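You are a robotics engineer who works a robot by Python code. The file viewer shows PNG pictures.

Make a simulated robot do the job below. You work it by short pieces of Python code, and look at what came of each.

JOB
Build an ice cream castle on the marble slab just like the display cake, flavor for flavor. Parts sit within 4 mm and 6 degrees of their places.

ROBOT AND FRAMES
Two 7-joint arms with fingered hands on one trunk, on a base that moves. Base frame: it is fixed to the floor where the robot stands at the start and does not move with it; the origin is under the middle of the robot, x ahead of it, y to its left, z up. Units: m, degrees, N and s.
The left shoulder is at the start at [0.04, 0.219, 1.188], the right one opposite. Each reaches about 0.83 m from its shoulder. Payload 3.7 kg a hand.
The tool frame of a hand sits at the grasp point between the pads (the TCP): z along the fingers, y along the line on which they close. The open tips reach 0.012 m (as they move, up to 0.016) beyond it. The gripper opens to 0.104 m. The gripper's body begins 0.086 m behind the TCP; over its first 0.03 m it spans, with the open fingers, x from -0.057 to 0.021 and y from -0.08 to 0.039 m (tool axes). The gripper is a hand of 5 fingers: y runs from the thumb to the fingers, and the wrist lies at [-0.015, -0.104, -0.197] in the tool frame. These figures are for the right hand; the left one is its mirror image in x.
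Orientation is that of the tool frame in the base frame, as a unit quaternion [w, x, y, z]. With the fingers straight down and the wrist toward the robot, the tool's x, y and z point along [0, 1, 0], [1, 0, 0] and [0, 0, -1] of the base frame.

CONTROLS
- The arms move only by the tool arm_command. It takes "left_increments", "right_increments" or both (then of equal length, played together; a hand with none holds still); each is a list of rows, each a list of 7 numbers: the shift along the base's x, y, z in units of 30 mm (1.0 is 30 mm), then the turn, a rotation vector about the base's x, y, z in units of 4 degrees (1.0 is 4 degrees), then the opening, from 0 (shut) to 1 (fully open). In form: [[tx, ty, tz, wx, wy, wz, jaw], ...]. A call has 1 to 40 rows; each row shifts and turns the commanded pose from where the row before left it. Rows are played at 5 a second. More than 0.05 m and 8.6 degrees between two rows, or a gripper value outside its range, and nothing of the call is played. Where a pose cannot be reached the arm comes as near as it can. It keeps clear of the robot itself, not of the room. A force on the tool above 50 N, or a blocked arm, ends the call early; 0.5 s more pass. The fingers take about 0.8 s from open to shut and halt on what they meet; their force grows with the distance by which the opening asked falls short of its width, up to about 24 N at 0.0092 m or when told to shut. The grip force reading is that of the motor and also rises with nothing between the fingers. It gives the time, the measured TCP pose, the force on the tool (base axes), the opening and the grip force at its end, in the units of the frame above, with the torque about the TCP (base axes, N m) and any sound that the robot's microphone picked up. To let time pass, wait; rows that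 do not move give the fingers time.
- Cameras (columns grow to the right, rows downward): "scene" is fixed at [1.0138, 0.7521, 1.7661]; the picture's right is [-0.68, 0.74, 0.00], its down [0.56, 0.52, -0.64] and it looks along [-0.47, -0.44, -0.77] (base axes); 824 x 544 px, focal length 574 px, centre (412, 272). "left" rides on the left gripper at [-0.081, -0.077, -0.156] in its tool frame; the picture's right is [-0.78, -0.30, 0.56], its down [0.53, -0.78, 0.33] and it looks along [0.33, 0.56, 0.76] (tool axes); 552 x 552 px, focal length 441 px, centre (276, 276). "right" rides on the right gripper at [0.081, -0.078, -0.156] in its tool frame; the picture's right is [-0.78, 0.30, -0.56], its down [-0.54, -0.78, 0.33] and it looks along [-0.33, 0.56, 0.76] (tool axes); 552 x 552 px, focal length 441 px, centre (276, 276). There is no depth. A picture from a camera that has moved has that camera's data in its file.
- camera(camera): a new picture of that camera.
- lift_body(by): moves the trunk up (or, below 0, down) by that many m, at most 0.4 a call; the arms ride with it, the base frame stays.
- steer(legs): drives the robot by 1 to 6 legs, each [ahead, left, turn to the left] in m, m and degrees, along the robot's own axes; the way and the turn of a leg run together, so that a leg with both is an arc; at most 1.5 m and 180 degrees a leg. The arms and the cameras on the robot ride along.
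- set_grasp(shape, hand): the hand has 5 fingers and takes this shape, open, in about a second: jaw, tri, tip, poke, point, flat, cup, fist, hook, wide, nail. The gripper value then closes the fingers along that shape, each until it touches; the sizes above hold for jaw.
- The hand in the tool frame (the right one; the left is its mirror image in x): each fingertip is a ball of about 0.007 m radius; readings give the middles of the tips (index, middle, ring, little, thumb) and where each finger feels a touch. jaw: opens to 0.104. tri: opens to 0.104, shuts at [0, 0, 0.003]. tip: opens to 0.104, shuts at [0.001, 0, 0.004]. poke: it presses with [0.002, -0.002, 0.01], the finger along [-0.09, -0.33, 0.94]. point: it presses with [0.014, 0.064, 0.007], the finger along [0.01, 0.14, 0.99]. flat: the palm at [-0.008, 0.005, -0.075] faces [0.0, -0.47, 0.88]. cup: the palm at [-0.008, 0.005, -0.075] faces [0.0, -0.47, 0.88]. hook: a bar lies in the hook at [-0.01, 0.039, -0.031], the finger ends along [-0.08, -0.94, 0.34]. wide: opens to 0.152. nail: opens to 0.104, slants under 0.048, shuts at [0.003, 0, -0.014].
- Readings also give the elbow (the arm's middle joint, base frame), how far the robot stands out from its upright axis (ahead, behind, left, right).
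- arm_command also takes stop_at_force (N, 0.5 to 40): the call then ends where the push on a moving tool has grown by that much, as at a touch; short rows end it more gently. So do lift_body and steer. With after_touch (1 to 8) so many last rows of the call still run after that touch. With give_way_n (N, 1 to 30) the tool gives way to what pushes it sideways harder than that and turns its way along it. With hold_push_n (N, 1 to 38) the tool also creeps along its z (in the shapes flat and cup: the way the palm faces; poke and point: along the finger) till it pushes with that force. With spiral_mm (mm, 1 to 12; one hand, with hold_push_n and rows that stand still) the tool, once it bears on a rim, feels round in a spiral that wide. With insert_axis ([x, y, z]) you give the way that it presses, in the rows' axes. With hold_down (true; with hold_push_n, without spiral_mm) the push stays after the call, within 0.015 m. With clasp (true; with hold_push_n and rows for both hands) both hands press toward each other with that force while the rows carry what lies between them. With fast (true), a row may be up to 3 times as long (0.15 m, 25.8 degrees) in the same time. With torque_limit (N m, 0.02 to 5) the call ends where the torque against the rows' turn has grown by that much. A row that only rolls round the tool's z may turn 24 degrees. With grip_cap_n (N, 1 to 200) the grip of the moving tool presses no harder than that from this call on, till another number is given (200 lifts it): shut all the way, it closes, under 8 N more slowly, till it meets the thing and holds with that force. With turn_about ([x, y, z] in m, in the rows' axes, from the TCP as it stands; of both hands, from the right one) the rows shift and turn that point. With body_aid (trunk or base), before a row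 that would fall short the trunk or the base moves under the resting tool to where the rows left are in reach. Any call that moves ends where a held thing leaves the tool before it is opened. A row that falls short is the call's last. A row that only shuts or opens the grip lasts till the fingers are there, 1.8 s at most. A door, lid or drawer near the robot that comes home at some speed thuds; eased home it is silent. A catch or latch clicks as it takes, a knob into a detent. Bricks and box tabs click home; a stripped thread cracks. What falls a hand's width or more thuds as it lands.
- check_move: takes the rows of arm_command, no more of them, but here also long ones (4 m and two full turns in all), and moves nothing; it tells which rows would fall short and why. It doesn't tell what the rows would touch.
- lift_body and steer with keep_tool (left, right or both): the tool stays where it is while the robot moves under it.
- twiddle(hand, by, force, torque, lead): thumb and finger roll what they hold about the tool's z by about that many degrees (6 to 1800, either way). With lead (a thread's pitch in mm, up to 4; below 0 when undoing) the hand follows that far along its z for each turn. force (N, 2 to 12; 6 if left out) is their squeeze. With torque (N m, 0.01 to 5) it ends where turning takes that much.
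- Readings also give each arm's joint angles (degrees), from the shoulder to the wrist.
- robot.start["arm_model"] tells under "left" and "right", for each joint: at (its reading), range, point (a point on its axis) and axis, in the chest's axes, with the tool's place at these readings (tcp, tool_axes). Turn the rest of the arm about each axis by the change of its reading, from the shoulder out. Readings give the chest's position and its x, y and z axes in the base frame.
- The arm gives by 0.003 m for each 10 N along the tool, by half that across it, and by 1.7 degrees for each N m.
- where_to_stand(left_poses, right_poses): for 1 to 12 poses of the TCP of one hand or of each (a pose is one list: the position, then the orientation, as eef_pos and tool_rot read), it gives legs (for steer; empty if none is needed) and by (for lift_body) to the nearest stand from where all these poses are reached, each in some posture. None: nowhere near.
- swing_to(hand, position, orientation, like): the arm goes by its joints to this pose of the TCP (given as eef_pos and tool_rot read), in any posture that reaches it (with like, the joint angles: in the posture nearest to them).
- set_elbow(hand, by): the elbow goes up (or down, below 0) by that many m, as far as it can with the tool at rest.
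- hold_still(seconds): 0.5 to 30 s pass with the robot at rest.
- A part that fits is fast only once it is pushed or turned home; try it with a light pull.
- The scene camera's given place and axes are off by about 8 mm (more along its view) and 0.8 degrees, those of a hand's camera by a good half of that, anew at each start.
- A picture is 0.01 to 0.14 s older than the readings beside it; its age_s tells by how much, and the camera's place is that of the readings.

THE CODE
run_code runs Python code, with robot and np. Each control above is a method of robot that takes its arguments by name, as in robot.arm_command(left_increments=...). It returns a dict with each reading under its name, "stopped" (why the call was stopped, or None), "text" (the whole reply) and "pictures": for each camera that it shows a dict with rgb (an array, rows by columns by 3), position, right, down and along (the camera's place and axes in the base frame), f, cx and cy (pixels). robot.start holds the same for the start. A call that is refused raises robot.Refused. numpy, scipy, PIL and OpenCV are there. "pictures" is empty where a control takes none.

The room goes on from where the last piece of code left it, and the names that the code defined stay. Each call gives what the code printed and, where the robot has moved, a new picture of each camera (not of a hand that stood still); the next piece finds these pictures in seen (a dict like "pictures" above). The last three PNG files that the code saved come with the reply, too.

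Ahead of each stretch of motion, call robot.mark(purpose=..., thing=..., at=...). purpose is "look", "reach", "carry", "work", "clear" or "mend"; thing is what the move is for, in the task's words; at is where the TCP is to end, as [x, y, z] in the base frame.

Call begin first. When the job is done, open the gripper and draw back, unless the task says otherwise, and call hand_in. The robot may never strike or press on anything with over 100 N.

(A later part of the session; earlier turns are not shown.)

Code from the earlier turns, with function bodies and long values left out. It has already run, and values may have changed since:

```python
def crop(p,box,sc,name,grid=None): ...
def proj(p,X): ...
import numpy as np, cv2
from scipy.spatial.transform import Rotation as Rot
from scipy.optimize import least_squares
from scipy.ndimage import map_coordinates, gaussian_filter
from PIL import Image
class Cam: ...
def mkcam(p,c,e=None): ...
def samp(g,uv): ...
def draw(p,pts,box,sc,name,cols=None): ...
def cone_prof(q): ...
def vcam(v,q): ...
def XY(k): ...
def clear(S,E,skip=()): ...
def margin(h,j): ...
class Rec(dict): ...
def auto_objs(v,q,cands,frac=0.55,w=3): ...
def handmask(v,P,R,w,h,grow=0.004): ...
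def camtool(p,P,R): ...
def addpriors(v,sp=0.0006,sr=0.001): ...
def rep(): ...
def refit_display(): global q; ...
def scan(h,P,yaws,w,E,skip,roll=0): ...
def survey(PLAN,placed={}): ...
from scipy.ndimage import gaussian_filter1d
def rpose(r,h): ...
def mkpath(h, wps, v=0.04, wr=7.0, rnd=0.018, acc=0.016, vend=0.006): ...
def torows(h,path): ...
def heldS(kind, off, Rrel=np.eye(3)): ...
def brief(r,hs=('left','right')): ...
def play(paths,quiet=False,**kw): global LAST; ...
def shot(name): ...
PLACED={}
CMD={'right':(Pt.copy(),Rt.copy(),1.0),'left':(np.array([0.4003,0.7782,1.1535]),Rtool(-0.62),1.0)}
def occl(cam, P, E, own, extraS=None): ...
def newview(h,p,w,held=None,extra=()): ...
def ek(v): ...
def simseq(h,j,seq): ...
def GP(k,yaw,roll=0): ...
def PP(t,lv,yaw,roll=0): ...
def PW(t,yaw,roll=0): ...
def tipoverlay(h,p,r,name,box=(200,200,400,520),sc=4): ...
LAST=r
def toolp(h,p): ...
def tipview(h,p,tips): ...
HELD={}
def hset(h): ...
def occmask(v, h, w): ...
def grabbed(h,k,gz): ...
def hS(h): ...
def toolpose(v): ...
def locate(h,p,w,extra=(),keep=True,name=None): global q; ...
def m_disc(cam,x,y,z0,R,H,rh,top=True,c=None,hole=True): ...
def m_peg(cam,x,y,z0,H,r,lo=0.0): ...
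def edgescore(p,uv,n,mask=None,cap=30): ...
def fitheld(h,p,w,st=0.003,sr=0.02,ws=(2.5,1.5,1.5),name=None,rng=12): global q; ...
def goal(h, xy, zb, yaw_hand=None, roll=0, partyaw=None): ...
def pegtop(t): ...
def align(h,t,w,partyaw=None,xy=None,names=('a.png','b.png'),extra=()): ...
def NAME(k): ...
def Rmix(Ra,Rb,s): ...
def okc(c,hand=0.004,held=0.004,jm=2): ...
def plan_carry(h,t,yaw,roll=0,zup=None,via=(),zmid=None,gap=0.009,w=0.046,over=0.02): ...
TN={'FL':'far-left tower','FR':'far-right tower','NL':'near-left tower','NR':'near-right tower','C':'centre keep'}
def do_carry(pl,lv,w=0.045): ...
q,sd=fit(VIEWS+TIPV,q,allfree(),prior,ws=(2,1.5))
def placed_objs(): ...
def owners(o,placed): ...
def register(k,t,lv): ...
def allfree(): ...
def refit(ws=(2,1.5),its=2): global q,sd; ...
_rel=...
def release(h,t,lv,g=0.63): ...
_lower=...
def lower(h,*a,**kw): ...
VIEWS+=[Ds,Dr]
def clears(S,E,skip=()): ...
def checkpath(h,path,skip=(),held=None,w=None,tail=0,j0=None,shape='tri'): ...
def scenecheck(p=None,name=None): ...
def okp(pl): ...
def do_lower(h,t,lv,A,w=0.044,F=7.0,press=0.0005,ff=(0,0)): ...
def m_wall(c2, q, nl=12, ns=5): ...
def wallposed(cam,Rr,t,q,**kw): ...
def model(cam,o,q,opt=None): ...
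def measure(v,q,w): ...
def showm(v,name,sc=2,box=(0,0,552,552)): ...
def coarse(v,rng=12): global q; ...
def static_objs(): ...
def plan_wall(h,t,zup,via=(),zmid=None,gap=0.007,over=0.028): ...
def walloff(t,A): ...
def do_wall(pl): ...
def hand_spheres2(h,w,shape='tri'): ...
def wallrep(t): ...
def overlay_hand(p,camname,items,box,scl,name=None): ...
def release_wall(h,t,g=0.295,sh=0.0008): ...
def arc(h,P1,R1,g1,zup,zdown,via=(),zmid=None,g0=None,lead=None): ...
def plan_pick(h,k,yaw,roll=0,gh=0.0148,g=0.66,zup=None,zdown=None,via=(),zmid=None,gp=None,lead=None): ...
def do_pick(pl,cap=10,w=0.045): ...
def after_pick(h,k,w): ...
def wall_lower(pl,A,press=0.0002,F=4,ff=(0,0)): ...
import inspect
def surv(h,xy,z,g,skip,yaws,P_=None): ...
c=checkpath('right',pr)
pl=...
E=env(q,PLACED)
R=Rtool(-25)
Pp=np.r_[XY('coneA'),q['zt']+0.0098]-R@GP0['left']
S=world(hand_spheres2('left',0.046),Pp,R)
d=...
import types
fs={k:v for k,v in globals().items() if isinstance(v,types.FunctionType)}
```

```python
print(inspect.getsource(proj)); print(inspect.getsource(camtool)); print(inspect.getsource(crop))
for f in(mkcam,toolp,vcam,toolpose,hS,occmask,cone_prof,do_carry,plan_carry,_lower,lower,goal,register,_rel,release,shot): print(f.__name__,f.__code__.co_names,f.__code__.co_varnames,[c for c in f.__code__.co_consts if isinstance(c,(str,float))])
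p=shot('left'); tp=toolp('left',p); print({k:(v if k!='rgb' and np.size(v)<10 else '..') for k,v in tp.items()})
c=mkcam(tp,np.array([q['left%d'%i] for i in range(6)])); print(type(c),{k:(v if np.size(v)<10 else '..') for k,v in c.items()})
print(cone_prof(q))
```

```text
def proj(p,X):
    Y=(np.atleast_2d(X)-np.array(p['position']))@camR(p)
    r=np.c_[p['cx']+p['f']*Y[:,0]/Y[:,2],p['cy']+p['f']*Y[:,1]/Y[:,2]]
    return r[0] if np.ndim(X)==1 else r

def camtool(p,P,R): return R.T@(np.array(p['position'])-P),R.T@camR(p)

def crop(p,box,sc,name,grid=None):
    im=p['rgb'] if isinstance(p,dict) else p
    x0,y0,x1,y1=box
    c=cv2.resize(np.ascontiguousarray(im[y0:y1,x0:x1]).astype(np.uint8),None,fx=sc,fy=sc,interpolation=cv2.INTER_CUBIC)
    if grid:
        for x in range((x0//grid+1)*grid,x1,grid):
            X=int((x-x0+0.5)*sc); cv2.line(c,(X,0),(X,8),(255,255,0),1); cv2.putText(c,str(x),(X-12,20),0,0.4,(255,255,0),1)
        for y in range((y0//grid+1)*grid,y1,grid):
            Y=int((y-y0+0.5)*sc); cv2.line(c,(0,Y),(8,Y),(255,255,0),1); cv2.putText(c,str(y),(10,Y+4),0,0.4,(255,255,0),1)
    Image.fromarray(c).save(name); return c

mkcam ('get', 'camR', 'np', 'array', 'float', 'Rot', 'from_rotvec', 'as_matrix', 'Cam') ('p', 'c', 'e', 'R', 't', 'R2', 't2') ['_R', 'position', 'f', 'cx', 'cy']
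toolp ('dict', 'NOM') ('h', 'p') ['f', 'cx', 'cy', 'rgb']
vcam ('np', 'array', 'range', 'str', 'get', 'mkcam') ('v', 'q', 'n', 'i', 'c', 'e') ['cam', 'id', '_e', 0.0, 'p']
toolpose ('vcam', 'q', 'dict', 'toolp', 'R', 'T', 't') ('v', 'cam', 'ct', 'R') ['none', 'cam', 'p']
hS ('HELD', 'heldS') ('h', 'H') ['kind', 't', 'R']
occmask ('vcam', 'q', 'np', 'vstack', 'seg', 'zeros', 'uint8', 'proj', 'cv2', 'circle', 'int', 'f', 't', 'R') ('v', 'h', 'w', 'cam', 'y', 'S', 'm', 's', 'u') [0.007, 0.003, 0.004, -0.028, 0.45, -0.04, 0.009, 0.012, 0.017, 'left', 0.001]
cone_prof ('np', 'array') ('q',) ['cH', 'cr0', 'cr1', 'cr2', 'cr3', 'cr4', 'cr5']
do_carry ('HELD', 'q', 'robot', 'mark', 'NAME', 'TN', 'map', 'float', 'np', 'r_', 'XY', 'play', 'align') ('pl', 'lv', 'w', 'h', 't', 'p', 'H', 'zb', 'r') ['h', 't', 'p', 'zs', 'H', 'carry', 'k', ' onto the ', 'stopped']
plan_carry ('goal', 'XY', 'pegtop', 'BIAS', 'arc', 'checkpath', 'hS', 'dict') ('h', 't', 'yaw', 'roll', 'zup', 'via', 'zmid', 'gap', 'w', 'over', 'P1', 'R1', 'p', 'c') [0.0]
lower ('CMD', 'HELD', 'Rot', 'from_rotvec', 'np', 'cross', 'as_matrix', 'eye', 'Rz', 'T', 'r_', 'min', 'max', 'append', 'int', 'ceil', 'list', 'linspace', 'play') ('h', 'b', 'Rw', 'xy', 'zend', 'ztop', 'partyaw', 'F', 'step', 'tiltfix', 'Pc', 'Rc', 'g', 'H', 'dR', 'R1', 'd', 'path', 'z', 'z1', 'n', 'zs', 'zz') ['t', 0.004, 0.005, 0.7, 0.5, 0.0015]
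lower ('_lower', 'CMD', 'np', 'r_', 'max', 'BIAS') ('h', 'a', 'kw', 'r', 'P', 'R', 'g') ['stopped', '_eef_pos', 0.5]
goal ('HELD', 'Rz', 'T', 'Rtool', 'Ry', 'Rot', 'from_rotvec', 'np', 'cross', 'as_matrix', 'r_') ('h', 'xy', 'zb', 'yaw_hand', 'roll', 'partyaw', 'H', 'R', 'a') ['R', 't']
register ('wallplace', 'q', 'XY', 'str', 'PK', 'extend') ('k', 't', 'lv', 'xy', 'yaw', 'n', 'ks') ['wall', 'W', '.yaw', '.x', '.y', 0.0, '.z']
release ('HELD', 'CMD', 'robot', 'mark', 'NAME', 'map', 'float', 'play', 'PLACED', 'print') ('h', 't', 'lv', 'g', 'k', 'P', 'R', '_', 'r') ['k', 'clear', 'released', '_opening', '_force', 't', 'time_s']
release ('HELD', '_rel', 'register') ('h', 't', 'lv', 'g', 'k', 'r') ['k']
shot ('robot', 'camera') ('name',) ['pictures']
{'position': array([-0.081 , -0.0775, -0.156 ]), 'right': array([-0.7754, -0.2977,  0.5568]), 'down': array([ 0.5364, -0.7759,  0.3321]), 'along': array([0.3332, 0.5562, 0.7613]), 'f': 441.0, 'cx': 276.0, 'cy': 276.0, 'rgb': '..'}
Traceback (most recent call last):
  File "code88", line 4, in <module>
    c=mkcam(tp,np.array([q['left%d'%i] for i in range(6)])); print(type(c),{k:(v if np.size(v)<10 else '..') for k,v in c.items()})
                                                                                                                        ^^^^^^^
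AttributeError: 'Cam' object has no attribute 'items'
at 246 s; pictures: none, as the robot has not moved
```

```python
from scipy.spatial import ConvexHull
def cone_sil(cam,t,Rr,step=3.0):
    a=np.linspace(0,2*np.pi,180,endpoint=False); L=[]
    for z,r in((0,0.024),(0.0108,0.024),(0.072,0.0014)): L.append(np.c_[r*np.cos(a),r*np.sin(a),np.full_like(a,z)])
    L=np.vstack(L); U=cam.proj(L@Rr.T+t); hv=ConvexHull(U).vertices
    Lh=L[np.r_[hv,hv[0]]]; Uh=U[np.r_[hv,hv[0]]]; s=np.r_[0,np.cumsum(np.linalg.norm(np.diff(Uh,axis=0),axis=1))]
    ss=np.arange(0,s[-1],step); i=np.searchsorted(s,ss,side='right')-1; f=((ss-s[i])/(s[i+1]-s[i]))[:,None]
    Lp=Lh[i]*(1-f)+Lh[i+1]*f; T=Uh[i+1]-Uh[i]; T/=np.linalg.norm(T,axis=1)[:,None]; n=np.c_[T[:,1],-T[:,0]]
    u=cam.proj(Lp@Rr.T+t); n*=np.sign(((u-U.mean(0))*n).sum(1))[:,None]
    return Lp,u,n
def cone_edges(rgb,u,n,w):
    im=rgb.astype(float); ch=im[...,2]-0.28*im[...,0]; G=im[...,1]-im[...,0]
    s=np.arange(-w-3,w+3.01,0.25); X=u[:,None,:]+s[None,:,None]*n[:,None,:]
    g=lambda c:map_coordinates(c,[X[...,1]-OFF,X[...,0]-OFF],order=1,mode='nearest')
    v=g(ch); rr=g(im[...,0]); gg=g(G); d=gaussian_filter1d(v,2.0,axis=1,order=1)*4
    out=np.full(len(u),np.nan)
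    for i in range(len(u)):
        lo,hi=12,len(s)-12; k=lo+np.argmax(d[i,lo:hi])
        if k in(lo,hi-1) or d[i,k]<5: continue
        vin=v[i,k-12:k-7].mean(); vout=v[i,k+7:k+12].mean(); rin=rr[i,k-12:k-7].mean()
        if abs(vin)>16 or vout-vin<16 or gg[i,k-12:k-7].mean()>-0.2*rin or rin<50: continue
        a,b,c=d[i,k-1:k+2]; out[i]=s[k]+0.25*0.5*(a-c)/(a-2*b+c)
    out[(u[:,0]<6)|(u[:,1]<6)|(u[:,0]>rgb.shape[1]-7)|(u[:,1]>rgb.shape[0]-7)]=np.nan
    return out
def conefit(cam,rgb,t0,R0,sxy=0.003,sz=0.003,sr=0.02,ws=(10,5,2.5,2),name=None,box=None,sc=4,verbose=True):
    x=np.zeros(5); ps=lambda x:(t0+R0@x[:3],R0@Rot.from_rotvec([x[3],x[4],0]).as_matrix())
    sg=np.array([sxy,sxy,sz,sr,sr])
    for w in ws:
        Lp,u,n=cone_sil(cam,*ps(x)); d=cone_edges(rgb,u,n,w); ok=np.isfinite(d); tg=u[ok]+d[ok,None]*n[ok]
        def f(x):
            t,Rr=ps(x); e=((cam.proj(Lp[ok]@Rr.T+t)-tg)*n[ok]).sum(1)/0.5
            return np.r_[np.sign(e)*np.sqrt(2*(np.sqrt(1+e*e)-1)),x/sg]
        s=least_squares(f,x,x_scale=sg); x=s.x
    t,Rr=ps(x); e=((cam.proj(Lp[ok]@Rr.T+t)-tg)*n[ok]).sum(1); sd=np.sqrt(np.diag(np.linalg.inv(s.jac.T@s.jac)))
    if verbose: print('conefit n',ok.sum(),'med',round(float(np.median(abs(e))),2),'mean',round(float(e.mean()),2),'d mm',np.round(x[:3]*1000,2),'tilt deg',np.round(np.degrees(x[3:]),2),'sd',np.round(np.r_[sd[:3]*1000,np.degrees(sd[3:])],2))
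    if name:
        u=cam.proj(Lp@Rr.T+t)
        if box is None: box=(max(0,int(u[:,0].min())-15),max(0,int(u[:,1].min())-15),int(u[:,0].max())+15,int(u[:,1].max())+15)
        im=crop(rgb,box,sc,name)
        for uu,o in zip(u,ok): cv2.circle(im,(int((uu[0]-OFF-box[0]+0.5)*sc),int((uu[1]-OFF-box[1]+0.5)*sc)),1,(0,255,255) if o else (255,0,0),-1)
        Image.fromarray(im).save(name)
    return t,Rr
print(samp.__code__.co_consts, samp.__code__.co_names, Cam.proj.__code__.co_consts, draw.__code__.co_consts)
OFF=0.5 if 0.5 in samp.__code__.co_consts else 0.0
print('OFF',OFF)
camT=lambda h,p:mkcam(toolp(h,p),np.array([q[h+str(i)] for i in range(6)]))
Pt,Rt=toolpose(VIEWS[-1]); print(Pt)
cam=camT('left',p)
for k,nm in(('coneB','b.png'),('coneA','a.png')):
    t0=Rt.T@(np.r_[XY(k),q['zt']]-Pt)
    t,Rr=conefit(cam,p['rgb'],t0,Rt.T,name=nm); t,Rr=conefit(cam,p['rgb'],t0,Rt.T,sz=0.0003,sr=0.004); print(k,np.round(t*1000,2))
```

```text
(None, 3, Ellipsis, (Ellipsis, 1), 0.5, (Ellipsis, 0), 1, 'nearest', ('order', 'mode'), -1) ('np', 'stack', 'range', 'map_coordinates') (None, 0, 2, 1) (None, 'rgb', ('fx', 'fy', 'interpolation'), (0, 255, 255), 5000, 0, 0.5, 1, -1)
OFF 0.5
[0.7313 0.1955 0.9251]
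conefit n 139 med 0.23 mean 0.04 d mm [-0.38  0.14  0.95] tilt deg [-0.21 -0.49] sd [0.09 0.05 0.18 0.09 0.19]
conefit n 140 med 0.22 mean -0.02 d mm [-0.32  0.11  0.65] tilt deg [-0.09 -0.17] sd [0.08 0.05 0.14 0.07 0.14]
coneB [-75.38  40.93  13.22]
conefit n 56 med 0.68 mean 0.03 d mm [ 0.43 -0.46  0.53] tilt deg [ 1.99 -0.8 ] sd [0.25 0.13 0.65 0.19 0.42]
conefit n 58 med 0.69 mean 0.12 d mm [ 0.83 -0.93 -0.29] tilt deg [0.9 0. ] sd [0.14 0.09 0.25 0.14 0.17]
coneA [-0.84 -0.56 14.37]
at 246 s; pictures: b.png, a.png
```

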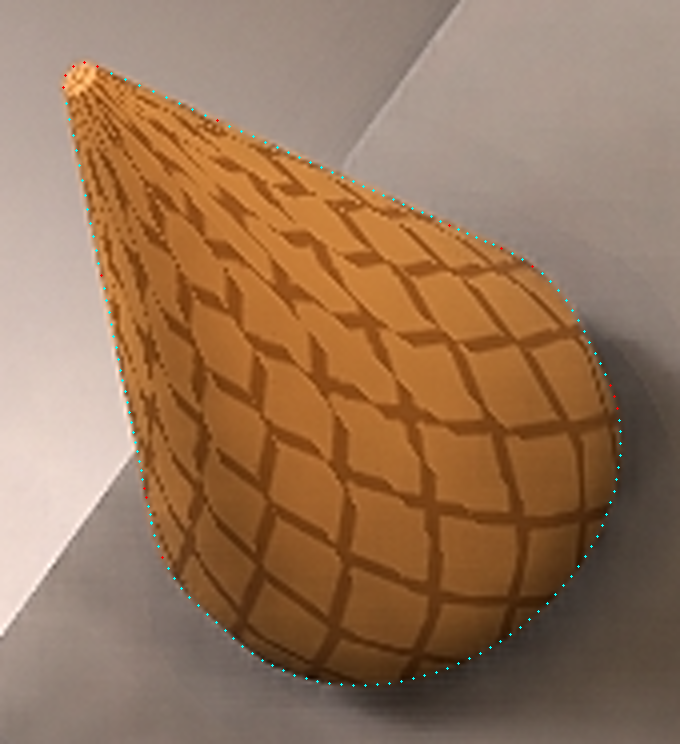

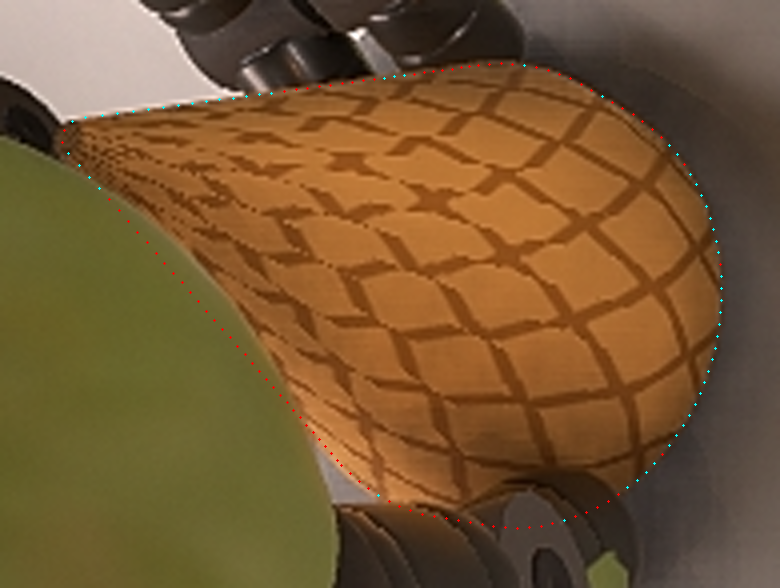

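```python
def cone_edges(rgb,u,n,w):
    im=rgb.astype(float); ch=im[...,2]-0.28*im[...,0]; G=im[...,1]-im[...,0]
    green=cv2.dilate(((im[...,1]>0.9*im[...,0])&(im[...,2]<0.62*im[...,1])&(im[...,1]>35)).astype(np.uint8),np.ones((7,7),np.uint8)).astype(float)
    s=np.arange(-w-3,w+3.01,0.25); X=u[:,None,:]+s[None,:,None]*n[:,None,:]
    g=lambda c:map_coordinates(c,[X[...,1]-OFF,X[...,0]-OFF],order=1,mode='nearest')
    v=g(ch); rr=g(im[...,0]); gg=g(G); gm=g(green); d=gaussian_filter1d(v,2.0,axis=1,order=1)*4
    out=np.full(len(u),np.nan)
    for i in range(len(u)):
        lo,hi=12,len(s)-12; k=lo+np.argmax(d[i,lo:hi])
        if k in(lo,hi-1) or d[i,k]<4 or gm[i,k]>0: continue
        vin=v[i,k-12:k-7].mean(); vout=v[i,k+7:k+12].mean(); rin=rr[i,k-12:k-7].mean()
        if abs(vin)>8+0.16*rin or vout-vin<13 or gg[i,k-12:k-7].mean()>-0.2*rin or rin<60: continue
        a,b,c=d[i,k-1:k+2]; out[i]=s[k]+0.25*0.5*(a-c)/(a-2*b+c)
    out[(u[:,0]<6)|(u[:,1]<6)|(u[:,0]>rgb.shape[1]-7)|(u[:,1]>rgb.shape[0]-7)]=np.nan
    return out
t0=Rt.T@(np.r_[XY('coneA'),q['zt']]-Pt)
t,Rr=conefit(cam,p['rgb'],t0,Rt.T,name='a.png',sc=5,sz=0.001); print(np.round(t*1000,2), Rt@Rr[:,2])
Lp,u,n=cone_sil(cam,t,Rr); d=cone_edges(p['rgb'],u,n,3)
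print([(int(a),int(b),round(float(x),1)) for (a,b),x in zip(u,d) if np.isfinite(x)])
```

```text
conefit n 60 med 0.48 mean -0.0 d mm [ 0.02 -0.74  1.23] tilt deg [0.73 0.33] sd [0.25 0.16 0.38 0.62 0.77]
[-1.   -1.37 12.86] [ 0.0058 -0.0127  0.9999]
[(256, 415, 0.0), (255, 414, -0.1), (253, 412, -0.3), (251, 410, 0.5), (250, 409, -2.7), (185, 328, -0.3), (189, 327, -0.1), (193, 327, 0.0), (197, 326, -0.1), (200, 326, 0.2), (204, 325, -0.1), (208, 325, 0.2), (211, 324, -0.0), (215, 324, 0.2), (218, 323, -0.1), (222, 323, 0.3), (225, 322, 0.0), (228, 322, 0.1), (234, 321, 0.5), (238, 321, -1.0), (241, 320, -1.1), (263, 317, 2.0), (265, 317, 0.2), (268, 316, 0.7), (270, 316, -1.5), (297, 313, -2.3), (300, 313, -1.4), (317, 320, -1.8), (320, 321, 1.1), (339, 336, -1.3), (342, 341, -1.3), (343, 343, -0.6), (345, 346, 0.8), (346, 349, 1.3), (347, 352, 0.9), (348, 354, 0.1), (348, 357, -0.7), (349, 363, -2.0), (349, 366, -1.0), (350, 369, 0.4), (349, 372, -1.1), (349, 375, 1.3), (349, 378, 1.6), (349, 381, 0.3), (348, 384, -0.9), (347, 387, 1.4), (346, 390, -2.8), (345, 393, -0.9), (344, 396, 0.4), (343, 398, 1.5), (342, 401, 1.1), (340, 404, 1.5), (339, 406, 0.4), (337, 409, -0.5), (335, 411, -2.2), (333, 413, -0.3), (331, 415, -0.4), (329, 417, 0.3), (326, 419, -0.3), (264, 422, -0.0), (262, 420, -0.3), (259, 418, -0.0), (257, 416, -0.1)]
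at 246 s; pictures: a.png
```

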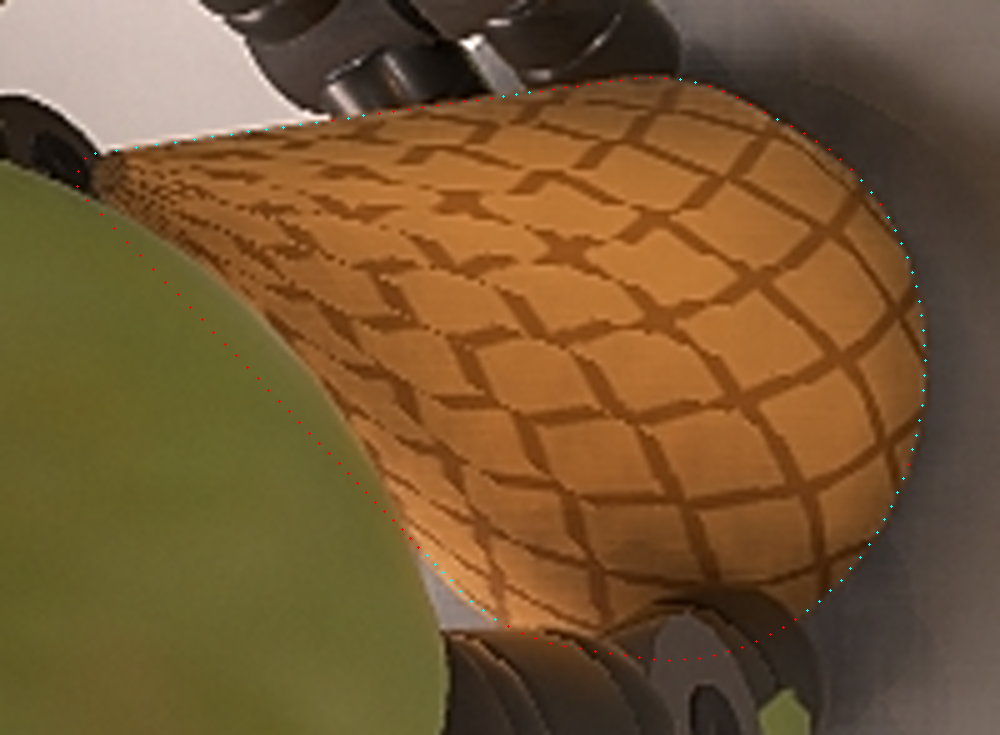

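```python
def cone_edges(rgb,u,n,w):
    im=rgb.astype(float); ch=im[...,2]-0.28*im[...,0]; G=im[...,1]-im[...,0]; RB=im[...,2]-im[...,0]
    green=cv2.dilate(((im[...,1]>0.9*im[...,0])&(im[...,2]<0.62*im[...,1])&(im[...,1]>35)).astype(np.uint8),np.ones((7,7),np.uint8)).astype(float)
    s=np.arange(-w-4,w+4.01,0.25); X=u[:,None,:]+s[None,:,None]*n[:,None,:]
    g=lambda c:map_coordinates(c,[X[...,1]-OFF,X[...,0]-OFF],order=1,mode='nearest')
    v=g(ch); rr=g(im[...,0]); gg=g(G); gm=g(green); rb=g(RB)
    d1=gaussian_filter1d(v,2.0,axis=1,order=1)*4; d2=gaussian_filter1d(rb,4.0,axis=1,order=1)*4; d3=-gaussian_filter1d(rr,2.0,axis=1,order=1)*4
    out=np.full(len(u),np.nan); lo,hi=16,len(s)-16
    for i in range(len(u)):
        d=d1[i]; k=lo+np.argmax(d[lo:hi]); good=v[i,k+7:k+12].mean()-v[i,k-12:k-7].mean()>45
        if not good:
            d=d2[i]; k=lo+np.argmax(d[lo:hi])
            if d[k]<7 or -rb[i,k+10:k+15].mean()>0.5*-rb[i,k-15:k-10].mean(): continue
            k2=k-5+np.argmax(d3[i,k-5:k+6])
            if d3[i,k2]>18 and abs(k2-k)<5: d=d3[i]; k=k2
        if k<=lo or k>=hi-1 or gm[i,k]>0: continue
        vin=v[i,k-12:k-7].mean(); rin=rr[i,k-12:k-7].mean()
        if abs(vin)>8+0.16*rin or gg[i,k-12:k-7].mean()>-0.2*rin or rin<60: continue
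        a,b,c=d[k-1:k+2]; out[i]=s[k]+0.25*0.5*(a-c)/(a-2*b+c)
    out[(u[:,0]<6)|(u[:,1]<6)|(u[:,0]>rgb.shape[1]-7)|(u[:,1]>rgb.shape[0]-7)]=np.nan
    return out
t,Rr=conefit(cam,p['rgb'],Rt.T@(np.r_[XY('coneB'),q['zt']]-Pt),Rt.T)
t,Rr=conefit(cam,p['rgb'],t0,Rt.T,name='a.png',sc=5,sz=0.001); print(np.round(t*1000,2), Rt@Rr[:,2])
t,Rr=conefit(cam,p['rgb'],t0,Rt.T,sz=0.0004,sr=0.01); print(np.round(t*1000,2), Rt@Rr[:,2])
```

```text
conefit n 151 med 0.16 mean 0.03 d mm [-0.31  0.11  1.06] tilt deg [-0.33 -0.8 ] sd [0.08 0.05 0.16 0.07 0.16]
conefit n 96 med 0.21 mean -0.01 d mm [ 0.27 -0.64  1.28] tilt deg [ 1.64 -0.79] sd [0.12 0.05 0.23 0.12 0.17]
[-0.81 -1.19 12.81] [-0.0138 -0.0286  0.9995]
conefit n 96 med 0.24 mean -0.05 d mm [ 0.44 -0.61  0.89] tilt deg [ 1.53 -0.59] sd [0.11 0.05 0.2  0.15 0.18]
[-0.71 -1.05 13.2 ] [-0.0104 -0.0267  0.9996]
at 246 s; pictures: a.png
```

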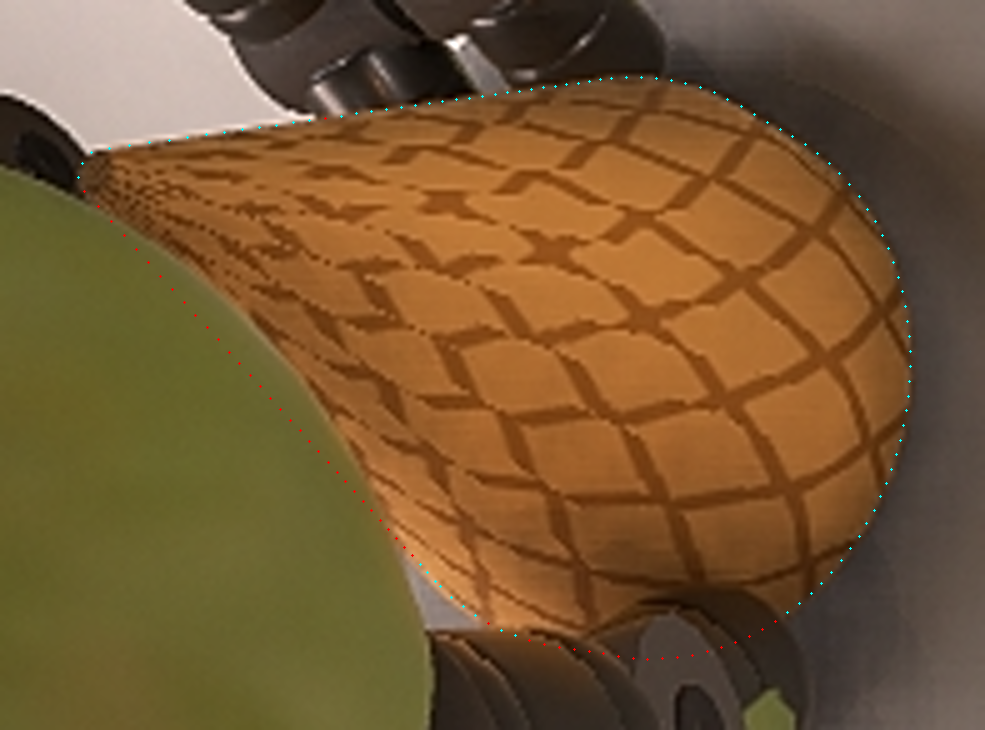

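```python
SH=np.array([0.0,0.024,0.0108,0.072,0.0014])
def cone_sil(cam,t,Rr,step=3.0,sh=None,idx=False):
    z0,r0,z1,z2,r2=SH if sh is None else sh
    a=np.linspace(0,2*np.pi,180,endpoint=False); L=[]
    for z,r in((z0,r0),(z1,r0),(z2,r2)): L.append(np.c_[r*np.cos(a),r*np.sin(a),np.full_like(a,z)])
    L=np.vstack(L); U=cam.proj(L@Rr.T+t); hv=ConvexHull(U).vertices
    Lh=L[np.r_[hv,hv[0]]]; Uh=U[np.r_[hv,hv[0]]]; s=np.r_[0,np.cumsum(np.linalg.norm(np.diff(Uh,axis=0),axis=1))]
    if idx: return Uh
    ss=np.arange(0,s[-1],step); i=np.searchsorted(s,ss,side='right')-1; f=((ss-s[i])/(s[i+1]-s[i]))[:,None]
    Lp=Lh[i]*(1-f)+Lh[i+1]*f; T=Uh[i+1]-Uh[i]; T/=np.linalg.norm(T,axis=1)[:,None]; n=np.c_[T[:,1],-T[:,0]]
    u=cam.proj(Lp@Rr.T+t); n*=np.sign(((u-U.mean(0))*n).sum(1))[:,None]
    return Lp,u,n
def hulld(Uh,pts):
    T=np.diff(Uh,axis=0); T/=np.linalg.norm(T,axis=1)[:,None]; n=np.c_[T[:,1],-T[:,0]]; n*=np.sign(((Uh[:-1]-Uh.mean(0))*n).sum(1))[:,None]
    return ((pts[:,None,:]-Uh[None,:-1])*n[None]).sum(2).max(1)
obs=[]
for v in VIEWS[-4:]:
    cw=vcam(v,q); rgb=v['p']['rgb']
    for k in('coneA','coneB','coneC'):
        if k=='coneA' and v is VIEWS[-1]: continue
        X=np.r_[XY(k),q['zt']]; Y=(X-cw.t)@cw.R
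        if Y[2]<0.1: continue
        uu=cw.proj(X[None])[0]
        if not(20<uu[0]<530 and 20<uu[1]<530): continue
        Lp,u,n=cone_sil(cw,X,np.eye(3)); d=cone_edges(rgb,u,n,2.5); ok=np.isfinite(d)
        if ok.sum()>30: obs.append((cw,X,u[ok]+d[ok,None]*n[ok])); print(v['id'],k,ok.sum())
def f(x):
    r=[hulld(cone_sil(cw,X+np.r_[x[5+2*i:7+2*i],0],np.eye(3),sh=x[:5],idx=True),pts)/0.4 for i,(cw,X,pts) in enumerate(obs)]
    return np.r_[np.concatenate(r),x[5:]/0.0005]
s=least_squares(f,np.r_[SH,np.zeros(2*len(obs))],x_scale=0.001,loss='soft_l1',diff_step=None); print(np.round(s.x*1000,2),np.median(abs(s.fun))*0.4)
```

```text
lv61 coneA 66
lv61 coneB 65
lv62 coneA 68
lv62 coneB 71
rv63 coneC 90
lv64 coneB 142
[ 1.17 23.88 12.35 71.55  1.75 -0.8   0.18 -0.83  0.32 -0.74  0.11 -1.17  0.44 -0.01  0.19 -0.6   0.22] 0.20179395420266705
at 246 s; pictures: none, as the robot has not moved
```

```python
SH=np.array([0.0011,0.0239,0.0123,0.0716,0.0017])
q['coneB.x']-=0.0007; q['coneB.y']+=0.00025
if '_fitheld0' not in globals(): _fitheld0=fitheld
def fitheld(h,p,w,st=0.003,sr=0.02,ws=(2.5,1.5,1.5),name=None,rng=12):
    H=HELD[h]
    if H['kind']!='cone': return _fitheld0(h,p,w,st=st,sr=sr,ws=ws,name=name,rng=rng)
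    first=not H.get('seen'); t0=H['t'].copy()
    t,Rr=conefit(camT(h,p),p['rgb'],H['t'],H['R'],sxy=0.003 if first else 0.001,sz=0.0006,sr=0.02 if first else 0.01,ws=(10,5,2.5,2) if first else (5,2.5,2),name=name,sc=4)
    H['t'],H['R'],H['seen']=t,Rr,True
    print('held cone t mm',np.round(t*1000,2),'moved',np.round((t-t0)*1000,2),'axis(world xy) deg',np.round(np.degrees((CMD[h][1]@Rr[:,2])[:2]),2))
HELD['left']['t']=t0.copy(); HELD['left']['R']=Rt.T.copy()
fitheld('left',p,0.041,name='a.png')
P2=dict(PLACED)
print('FL',surv('left',XY('FL'),q['zs']+0.052+0.0098,0.63,(),range(-60,61,15)))
print('NL',surv('left',XY('NL'),q['zs']+0.052+0.0098,0.63,(),range(-60,61,15)))
print('NR',surv('right',XY('NR'),q['zs']+0.052+0.0098,0.63,(),range(-60,61,15)))
print('FR',surv('right',XY('FR'),q['zs']+0.052+0.0098,0.63,(),range(-60,61,15)))
```

```text
conefit n 96 med 0.24 mean 0.01 d mm [-0.11 -0.8   0.37] tilt deg [1.07 0.24] sd [0.12 0.06 0.22 0.16 0.2 ]
held cone t mm [-1.11 -1.46 13.72] moved [-0.77  0.24 -0.37] axis(world xy) deg [ 0.11 -0.93]
FL [(-60, np.float64(7.8), 'mintB', 9000), (-45, np.float64(7.8), 'mintB', 9000), (-30, np.float64(7.8), 'mintB', 9000), (-15, np.float64(7.8), 'mintB', 9000), (0, np.float64(7.8), 'mintB', 9000), (15, np.float64(7.8), 'mintB', 9000), (30, np.float64(7.8), 'mintB', 9000), (45, np.float64(7.8), 'mintB', 9000), (60, np.float64(7.8), 'mintB', 9000)]
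NL [(-60, np.float64(7.8), 'pinkB', 9000), (-45, np.float64(7.8), 'pinkB', 9000), (-30, np.float64(7.8), 'pinkB', 9000), (-15, np.float64(7.8), 'pinkB', 9000), (0, np.float64(7.8), 'pinkB', 9000), (15, np.float64(7.8), 'pinkB', 9000), (30, np.float64(7.8), 'pinkB', 9000), (45, np.float64(7.8), 'pinkB', 9000), (60, np.float64(7.8), 'pinkB', 9000)]
NR [(-60, np.float64(8.4), 'mintC', 9000), (-45, np.float64(8.4), 'mintC', 9000), (-30, np.float64(8.4), 'mintC', 9000), (-15, np.float64(8.4), 'mintC', 9000), (0, np.float64(8.4), 'mintC', 9000), (15, np.float64(8.4), 'mintC', 9000), (30, np.float64(8.4), 'mintC', 9000), (45, np.float64(8.4), 'mintC', 9000), (60, np.float64(8.4), 'mintC', 9000)]
FR [(-60, np.float64(8.4), 'pinkA', 9000), (-45, np.float64(8.4), 'pinkA', 9000), (-30, np.float64(8.4), 'pinkA', 9000), (-15, np.float64(8.4), 'pinkA', 9000), (0, np.float64(8.4), 'pinkA', 9000), (15, np.float64(8.4), 'pinkA', 9000), (30, np.float64(8.4), 'pinkA', 9000), (45, np.float64(8.4), 'pinkA', 9000), (60, np.float64(8.4), 'pinkA', 9000)]
at 246 s; pictures: a.png
```

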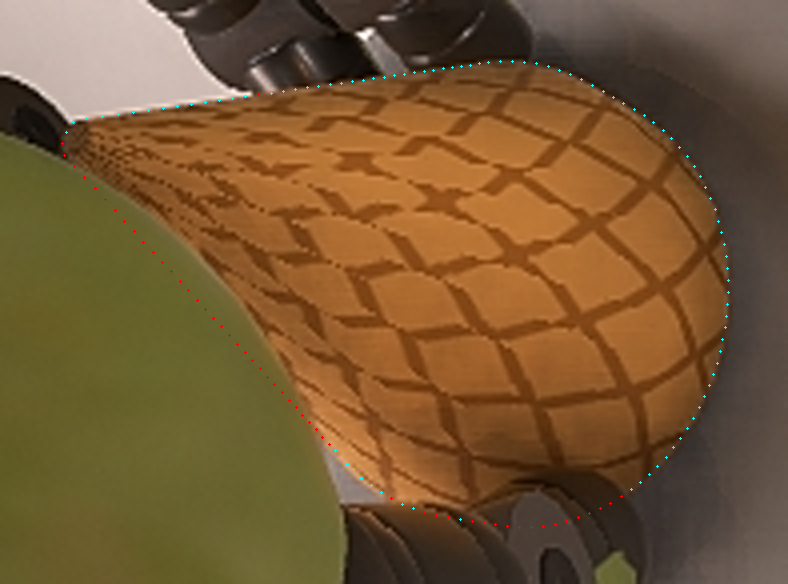

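```python
for t_,h,k in(('FL','left','mintB'),('NL','left','pinkB'),('NR','right','mintC'),('FR','right','pinkA')):
    print(t_,[(a,float(b),c) for a,b,c,_ in surv(h,XY(t_),q['zs']+0.052+0.0098,0.63,(k,),range(-60,61,15))])
for yaw in(-25,-40,0):
    pl=plan_carry('left','FL',yaw,zup=1.01,via=[(0.715,0.29,1.035)],w=0.041,over=0.015)
    print(robot.check_move(left_increments=torows('left',pl['p']))['text'].split('\n')[0])
```

```text
FL [(-60, 10.5, 'wallB'), (-45, 14.2, 'wallB'), (-30, 11.9, 'wallC'), (-15, 10.3, 'wallC'), (0, 10.3, 'wallC'), (15, 10.3, 'wallC'), (30, 11.7, 'wallC'), (45, 15.9, 'wallC'), (60, 11.9, 'wallB')]
NL [(-60, 10.5, 'wallA'), (-45, 12.8, 'wallC'), (-30, 10.3, 'wallC'), (-15, 10.3, 'wallC'), (0, 10.3, 'wallC'), (15, 10.3, 'wallC'), (30, 10.5, 'wallC'), (45, 14.2, 'wallC'), (60, 11.9, 'wallA')]
NR [(-60, 12.7, 'wallA'), (-45, 13.3, 'wallD'), (-30, 10.3, 'wallD'), (-15, 10.3, 'wallD'), (0, 10.3, 'wallD'), (15, 10.3, 'wallD'), (30, 10.3, 'wallD'), (45, 13.1, 'wallD'), (60, 10.3, 'wallA')]
FR [(-60, 12.7, 'wallB'), (-45, 15.5, 'wallD'), (-30, 11.4, 'wallD'), (-15, 10.3, 'wallD'), (0, 10.3, 'wallD'), (15, 10.3, 'wallD'), (30, 12.7, 'wallD'), (45, 13.3, 'wallB'), (60, 10.3, 'wallB')]
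check left 11 rows; hand: pegFL 23@10,mintB 27@10,pinkA 27@0; arm: pegC 44@0; held: pegFL 11@10,mintB 25@10; other: right 224@2; jmargin 14 elbow [0.36 0.66 1.17] j [85, 37, -77, 93, 67, -67, 33]
every row is in reach
check left 11 rows; hand: pegFL 23@10,mintB 27@10,pinkA 27@0; arm: pegC 44@0; held: pegFL 11@10,mintB 25@10; other: right 225@2; jmargin 14 elbow [0.36 0.66 1.16] j [82, 37, -73, 88, 77, -65, 11]
every row is in reach
check left 11 rows; hand: pegFL 23@10,mintB 27@10,pinkA 27@0; arm: pegC 44@0; held: pegFL 11@10,mintB 25@10; other: right 224@2; jmargin 14 elbow [0.37 0.64 1.18] j [88, 33, -83, 96, 56, -79, 65]
every row is in reach
at 246 s; pictures: scene
```

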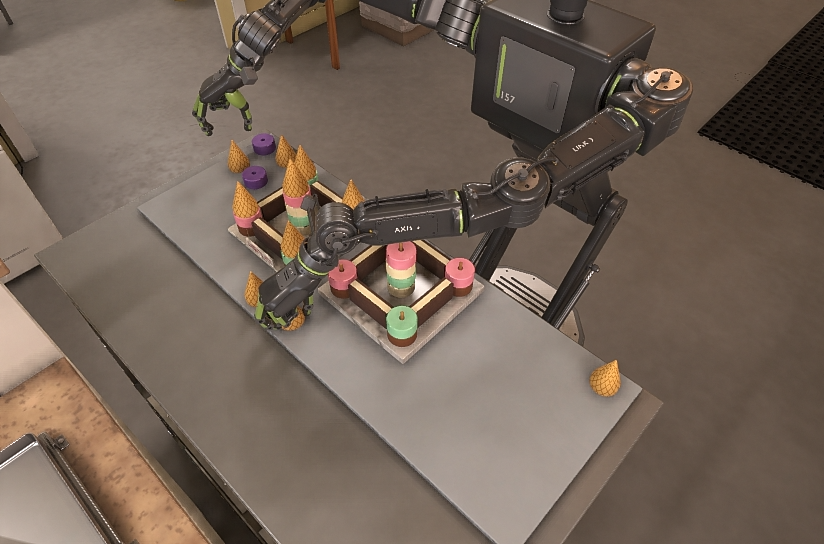

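```python
pl=plan_carry('left','FL',-35,zup=1.01,via=[(0.715,0.29,1.035)],w=0.041,over=0.015)
pk=plan_pick('right','coneC',-42,gh=0.0100,g=0.62,zup=0,zdown=0)
assert okc(pl['c']) and okp(pk)
lp=pl['p']; rp=pk['p']; rp=rp+[(rp[-1][0],rp[-1][1],0.0)]*(len(lp)-len(rp)); print(len(lp),len(pk['p']))
robot.mark(purpose='carry',thing=NAME('coneA')+' onto the '+TN['FL'],at=[*map(float,lp[-1][0])])
r=play({'left':lp,'right':rp},grip_cap_n=10)
if r['right_finger_force']<7: r=play({'right':[CMD['right']]})
after_pick('right','coneC',0.041)
import shutil; shutil.copy('a.png','c.png')
A=align('left','FL',0.041)
```

```text
check left 11 rows; hand: pegFL 23@10,mintB 27@10,pinkA 27@0; arm: pegC 44@0; held: pegFL 11@10,mintB 25@10; other: right 225@2; jmargin 14 elbow [0.36 0.66 1.16] j [83, 37, -75, 90, 74, -65, 18]
check right 5 rows; hand: purB 22@4,purA 24@4,coneD 32@4; arm: coneD 97@4; other: left 224@4; jmargin 21 elbow [ 0.18 -0.26  1.21] j [110, 77, -126, 102, 53, -62, 80]
own part clr 6.8 | every row is in reach
11 5
left t 249.2 pos [0.6259 0.376  1.0206] err mm [-2.8  1.4  0.5] rot err [0.1 0.4 0. ] F [0.1, -0.4, 0.0] open 0.0362 grip 9.8 elb [0.36 0.67 1.17] j [86, 38, -78, 91, 75, -64, 20]
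right t 249.2 pos [ 0.5323 -0.2234  0.9234] err mm [-1.  -0.4 -1.4] rot err [-0.2  0.3  0.4] F [-1.3, 0.5, 1.6] open 0.0386 grip 10.2 elb [ 0.18 -0.25  1.2 ] j [106, 77, -121, 101, 52, -62, 79]
  | left_touch: [[-0.0085, 0.0194, 0.004], [0.0078, 0.0202, 0.004], -, -, [-0.001, -0.0248, 0.0032]]
  | right_touch: [[0.0068, 0.0202, 0.0039], [-0.0069, 0.0188, 0.0041], -, -, [0.0024, -0.0255, 0.0044]]
  | left joints allow a turn about the tool's z of: [90.0, -150.0]
  | right joints allow a turn about the tool's z of: [140.0, -140.0]
view rv65 n 110 med 0.14 tool-cmd mm [-0.68 -0.55 -0.56] rot [-0.25  0.13  0.26] tool-read [ 0.3 -0.2  0.9] sd [0.18 0.16 0.12 1.09 1.1  0.78]
conefit n 78 med 0.2 mean 0.01 d mm [0.06 1.59 0.55] tilt deg [-0.19 -0.27] sd [0.06 0.21 0.26 0.58 0.19]
held cone t mm [ 2.32 -1.42 12.71] moved [ 1.22 -1.02 -0.55] axis(world xy) deg [-0.27  0.19]
bottom world [ 0.5331 -0.2209  0.9116] was [ 0.533  -0.2225] 0.911
conefit n 87 med 0.25 mean 0.02 d mm [0.09 0.04 0.09] tilt deg [ 0.42 -0.22] sd [0.12 0.05 0.21 0.12 0.16]
held cone t mm [-1.03 -1.4  13.62] moved [ 0.08  0.06 -0.09] axis(world xy) deg [-0.29 -0.37]
view lv66 n 413 med 0.18 tool-cmd mm [-1.91  0.13  0.68] rot [0.2  0.39 0.25] tool-read [ 0.9 -1.3  0.2] sd [0.1  0.08 0.09 0.39 0.52 0.25]
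bottom [0.625  0.3745 1.0072] off mm [-1.12  0.98] tilt [ 0.1  -0.58] yaw -10.02
at 249 s; pictures: scene, right, left, c.png, a.png, b.png
```

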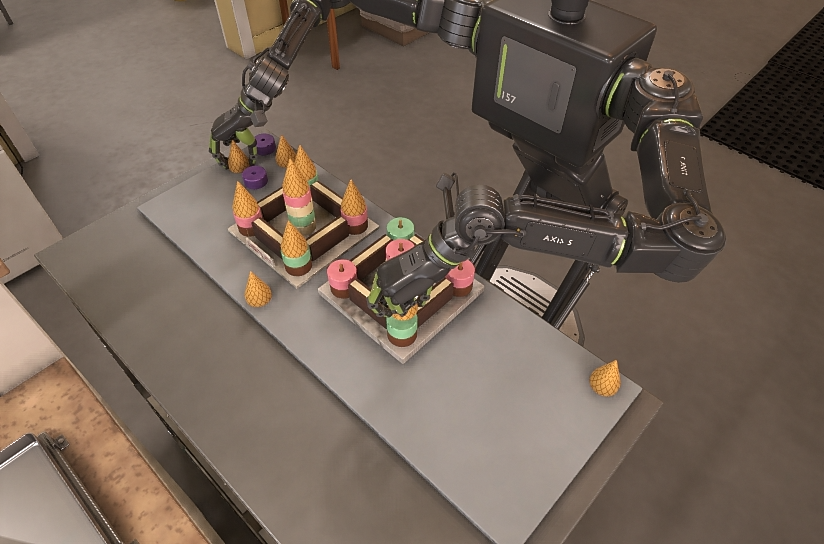

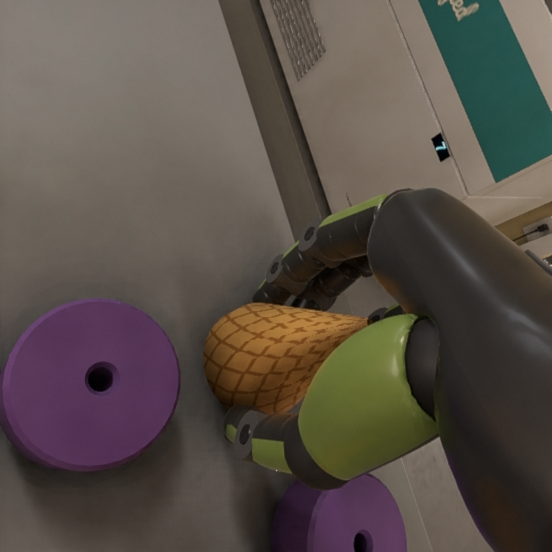

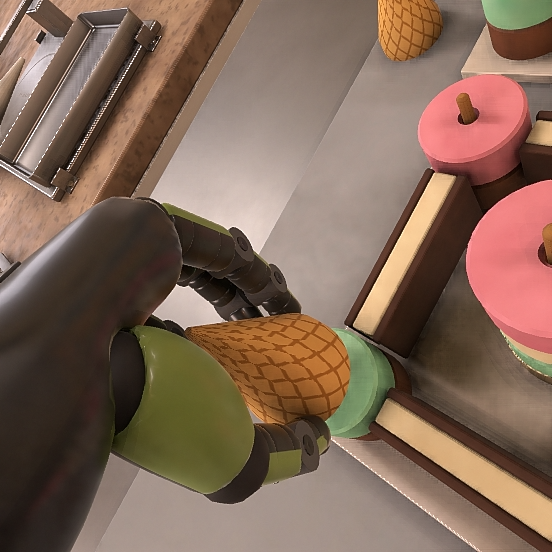

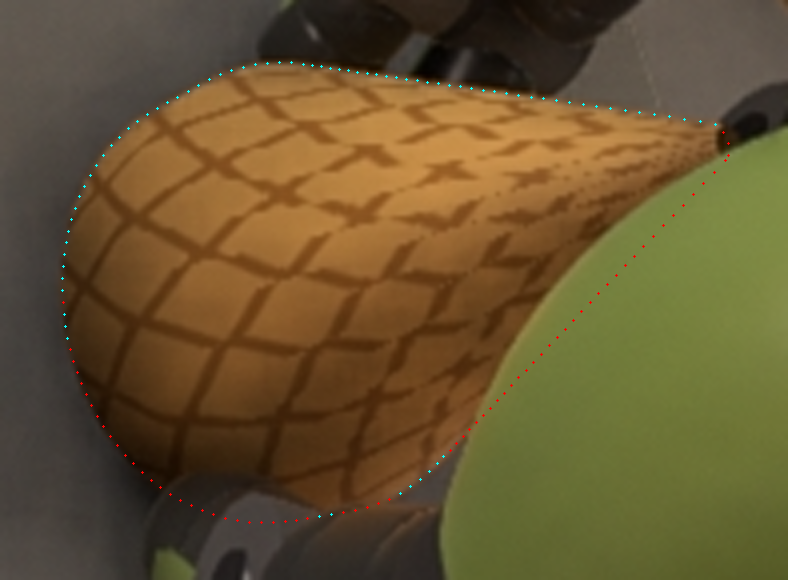

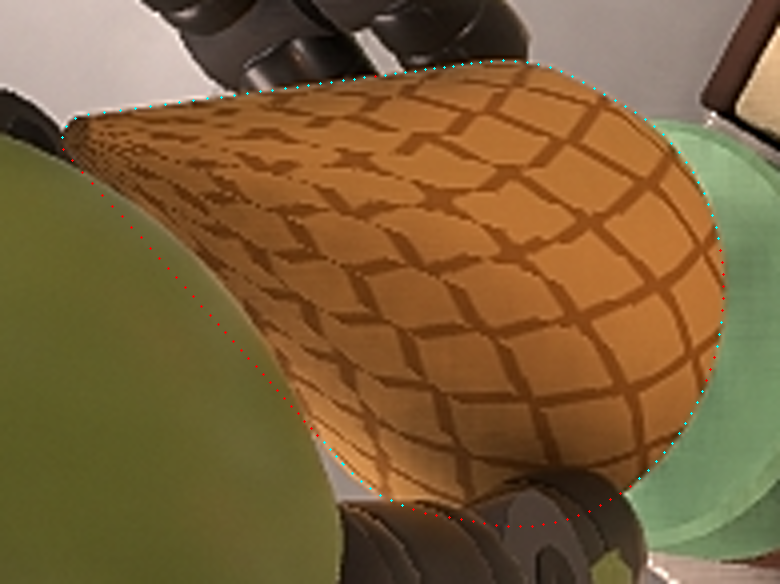

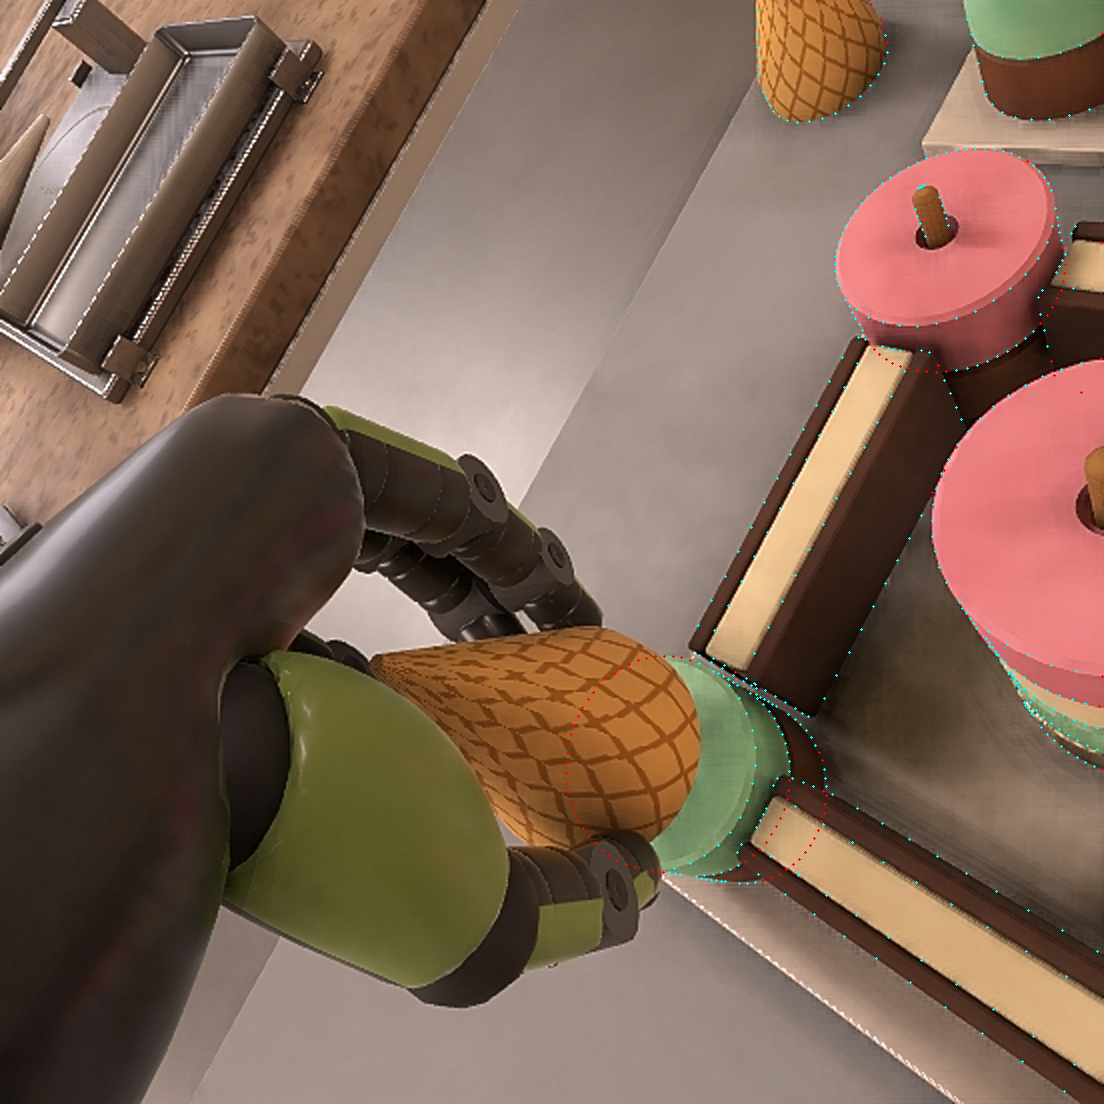

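```python
A=do_lower('left','FL',2,A,w=0.041,F=5,press=0.0002)
```

```text
left t 251.1 pos [0.6287 0.3727 0.9936] err mm [-1.1 -1.   0. ] rot err [0.3 0.1 0. ] F [0.4, 1.2, 1.7] open 0.0359 grip 10.3 elb [0.36 0.67 1.16] j [82, 38, -79, 91, 73, -61, 21]
  | left_touch: [[-0.0084, 0.0197, 0.004], [0.0059, 0.0203, 0.0045], -, -, [-0.0011, -0.0247, 0.0033]]
  | right_touch: [[0.0092, 0.0212, 0.0055], [-0.0072, 0.019, 0.0041], -, -, [0.0003, -0.0241, 0.0025]]
  | left joints allow a turn about the tool's z of: [90.0, -150.0]
conefit n 76 med 0.21 mean -0.02 d mm [-0.5  -0.38  0.28] tilt deg [-0.61  0.39] sd [0.14 0.07 0.22 0.23 0.27]
held cone t mm [-1.59 -1.69 13.35] moved [-0.56 -0.29 -0.28] axis(world xy) deg [0.11 0.74]
view lv67 n 358 med 0.17 tool-cmd mm [-1.62 -0.61  0.95] rot [0.5  0.11 0.24] tool-read [-0.5  0.4  0.9] sd [0.08 0.07 0.07 0.35 0.46 0.28]
bottom [0.6259 0.3726 0.9812] off mm [-0.2  -0.96] tilt [0.22 0.24] yaw -10.03
gap under part mm 0.34
at 251 s; pictures: scene, left, a.png, b.png
```

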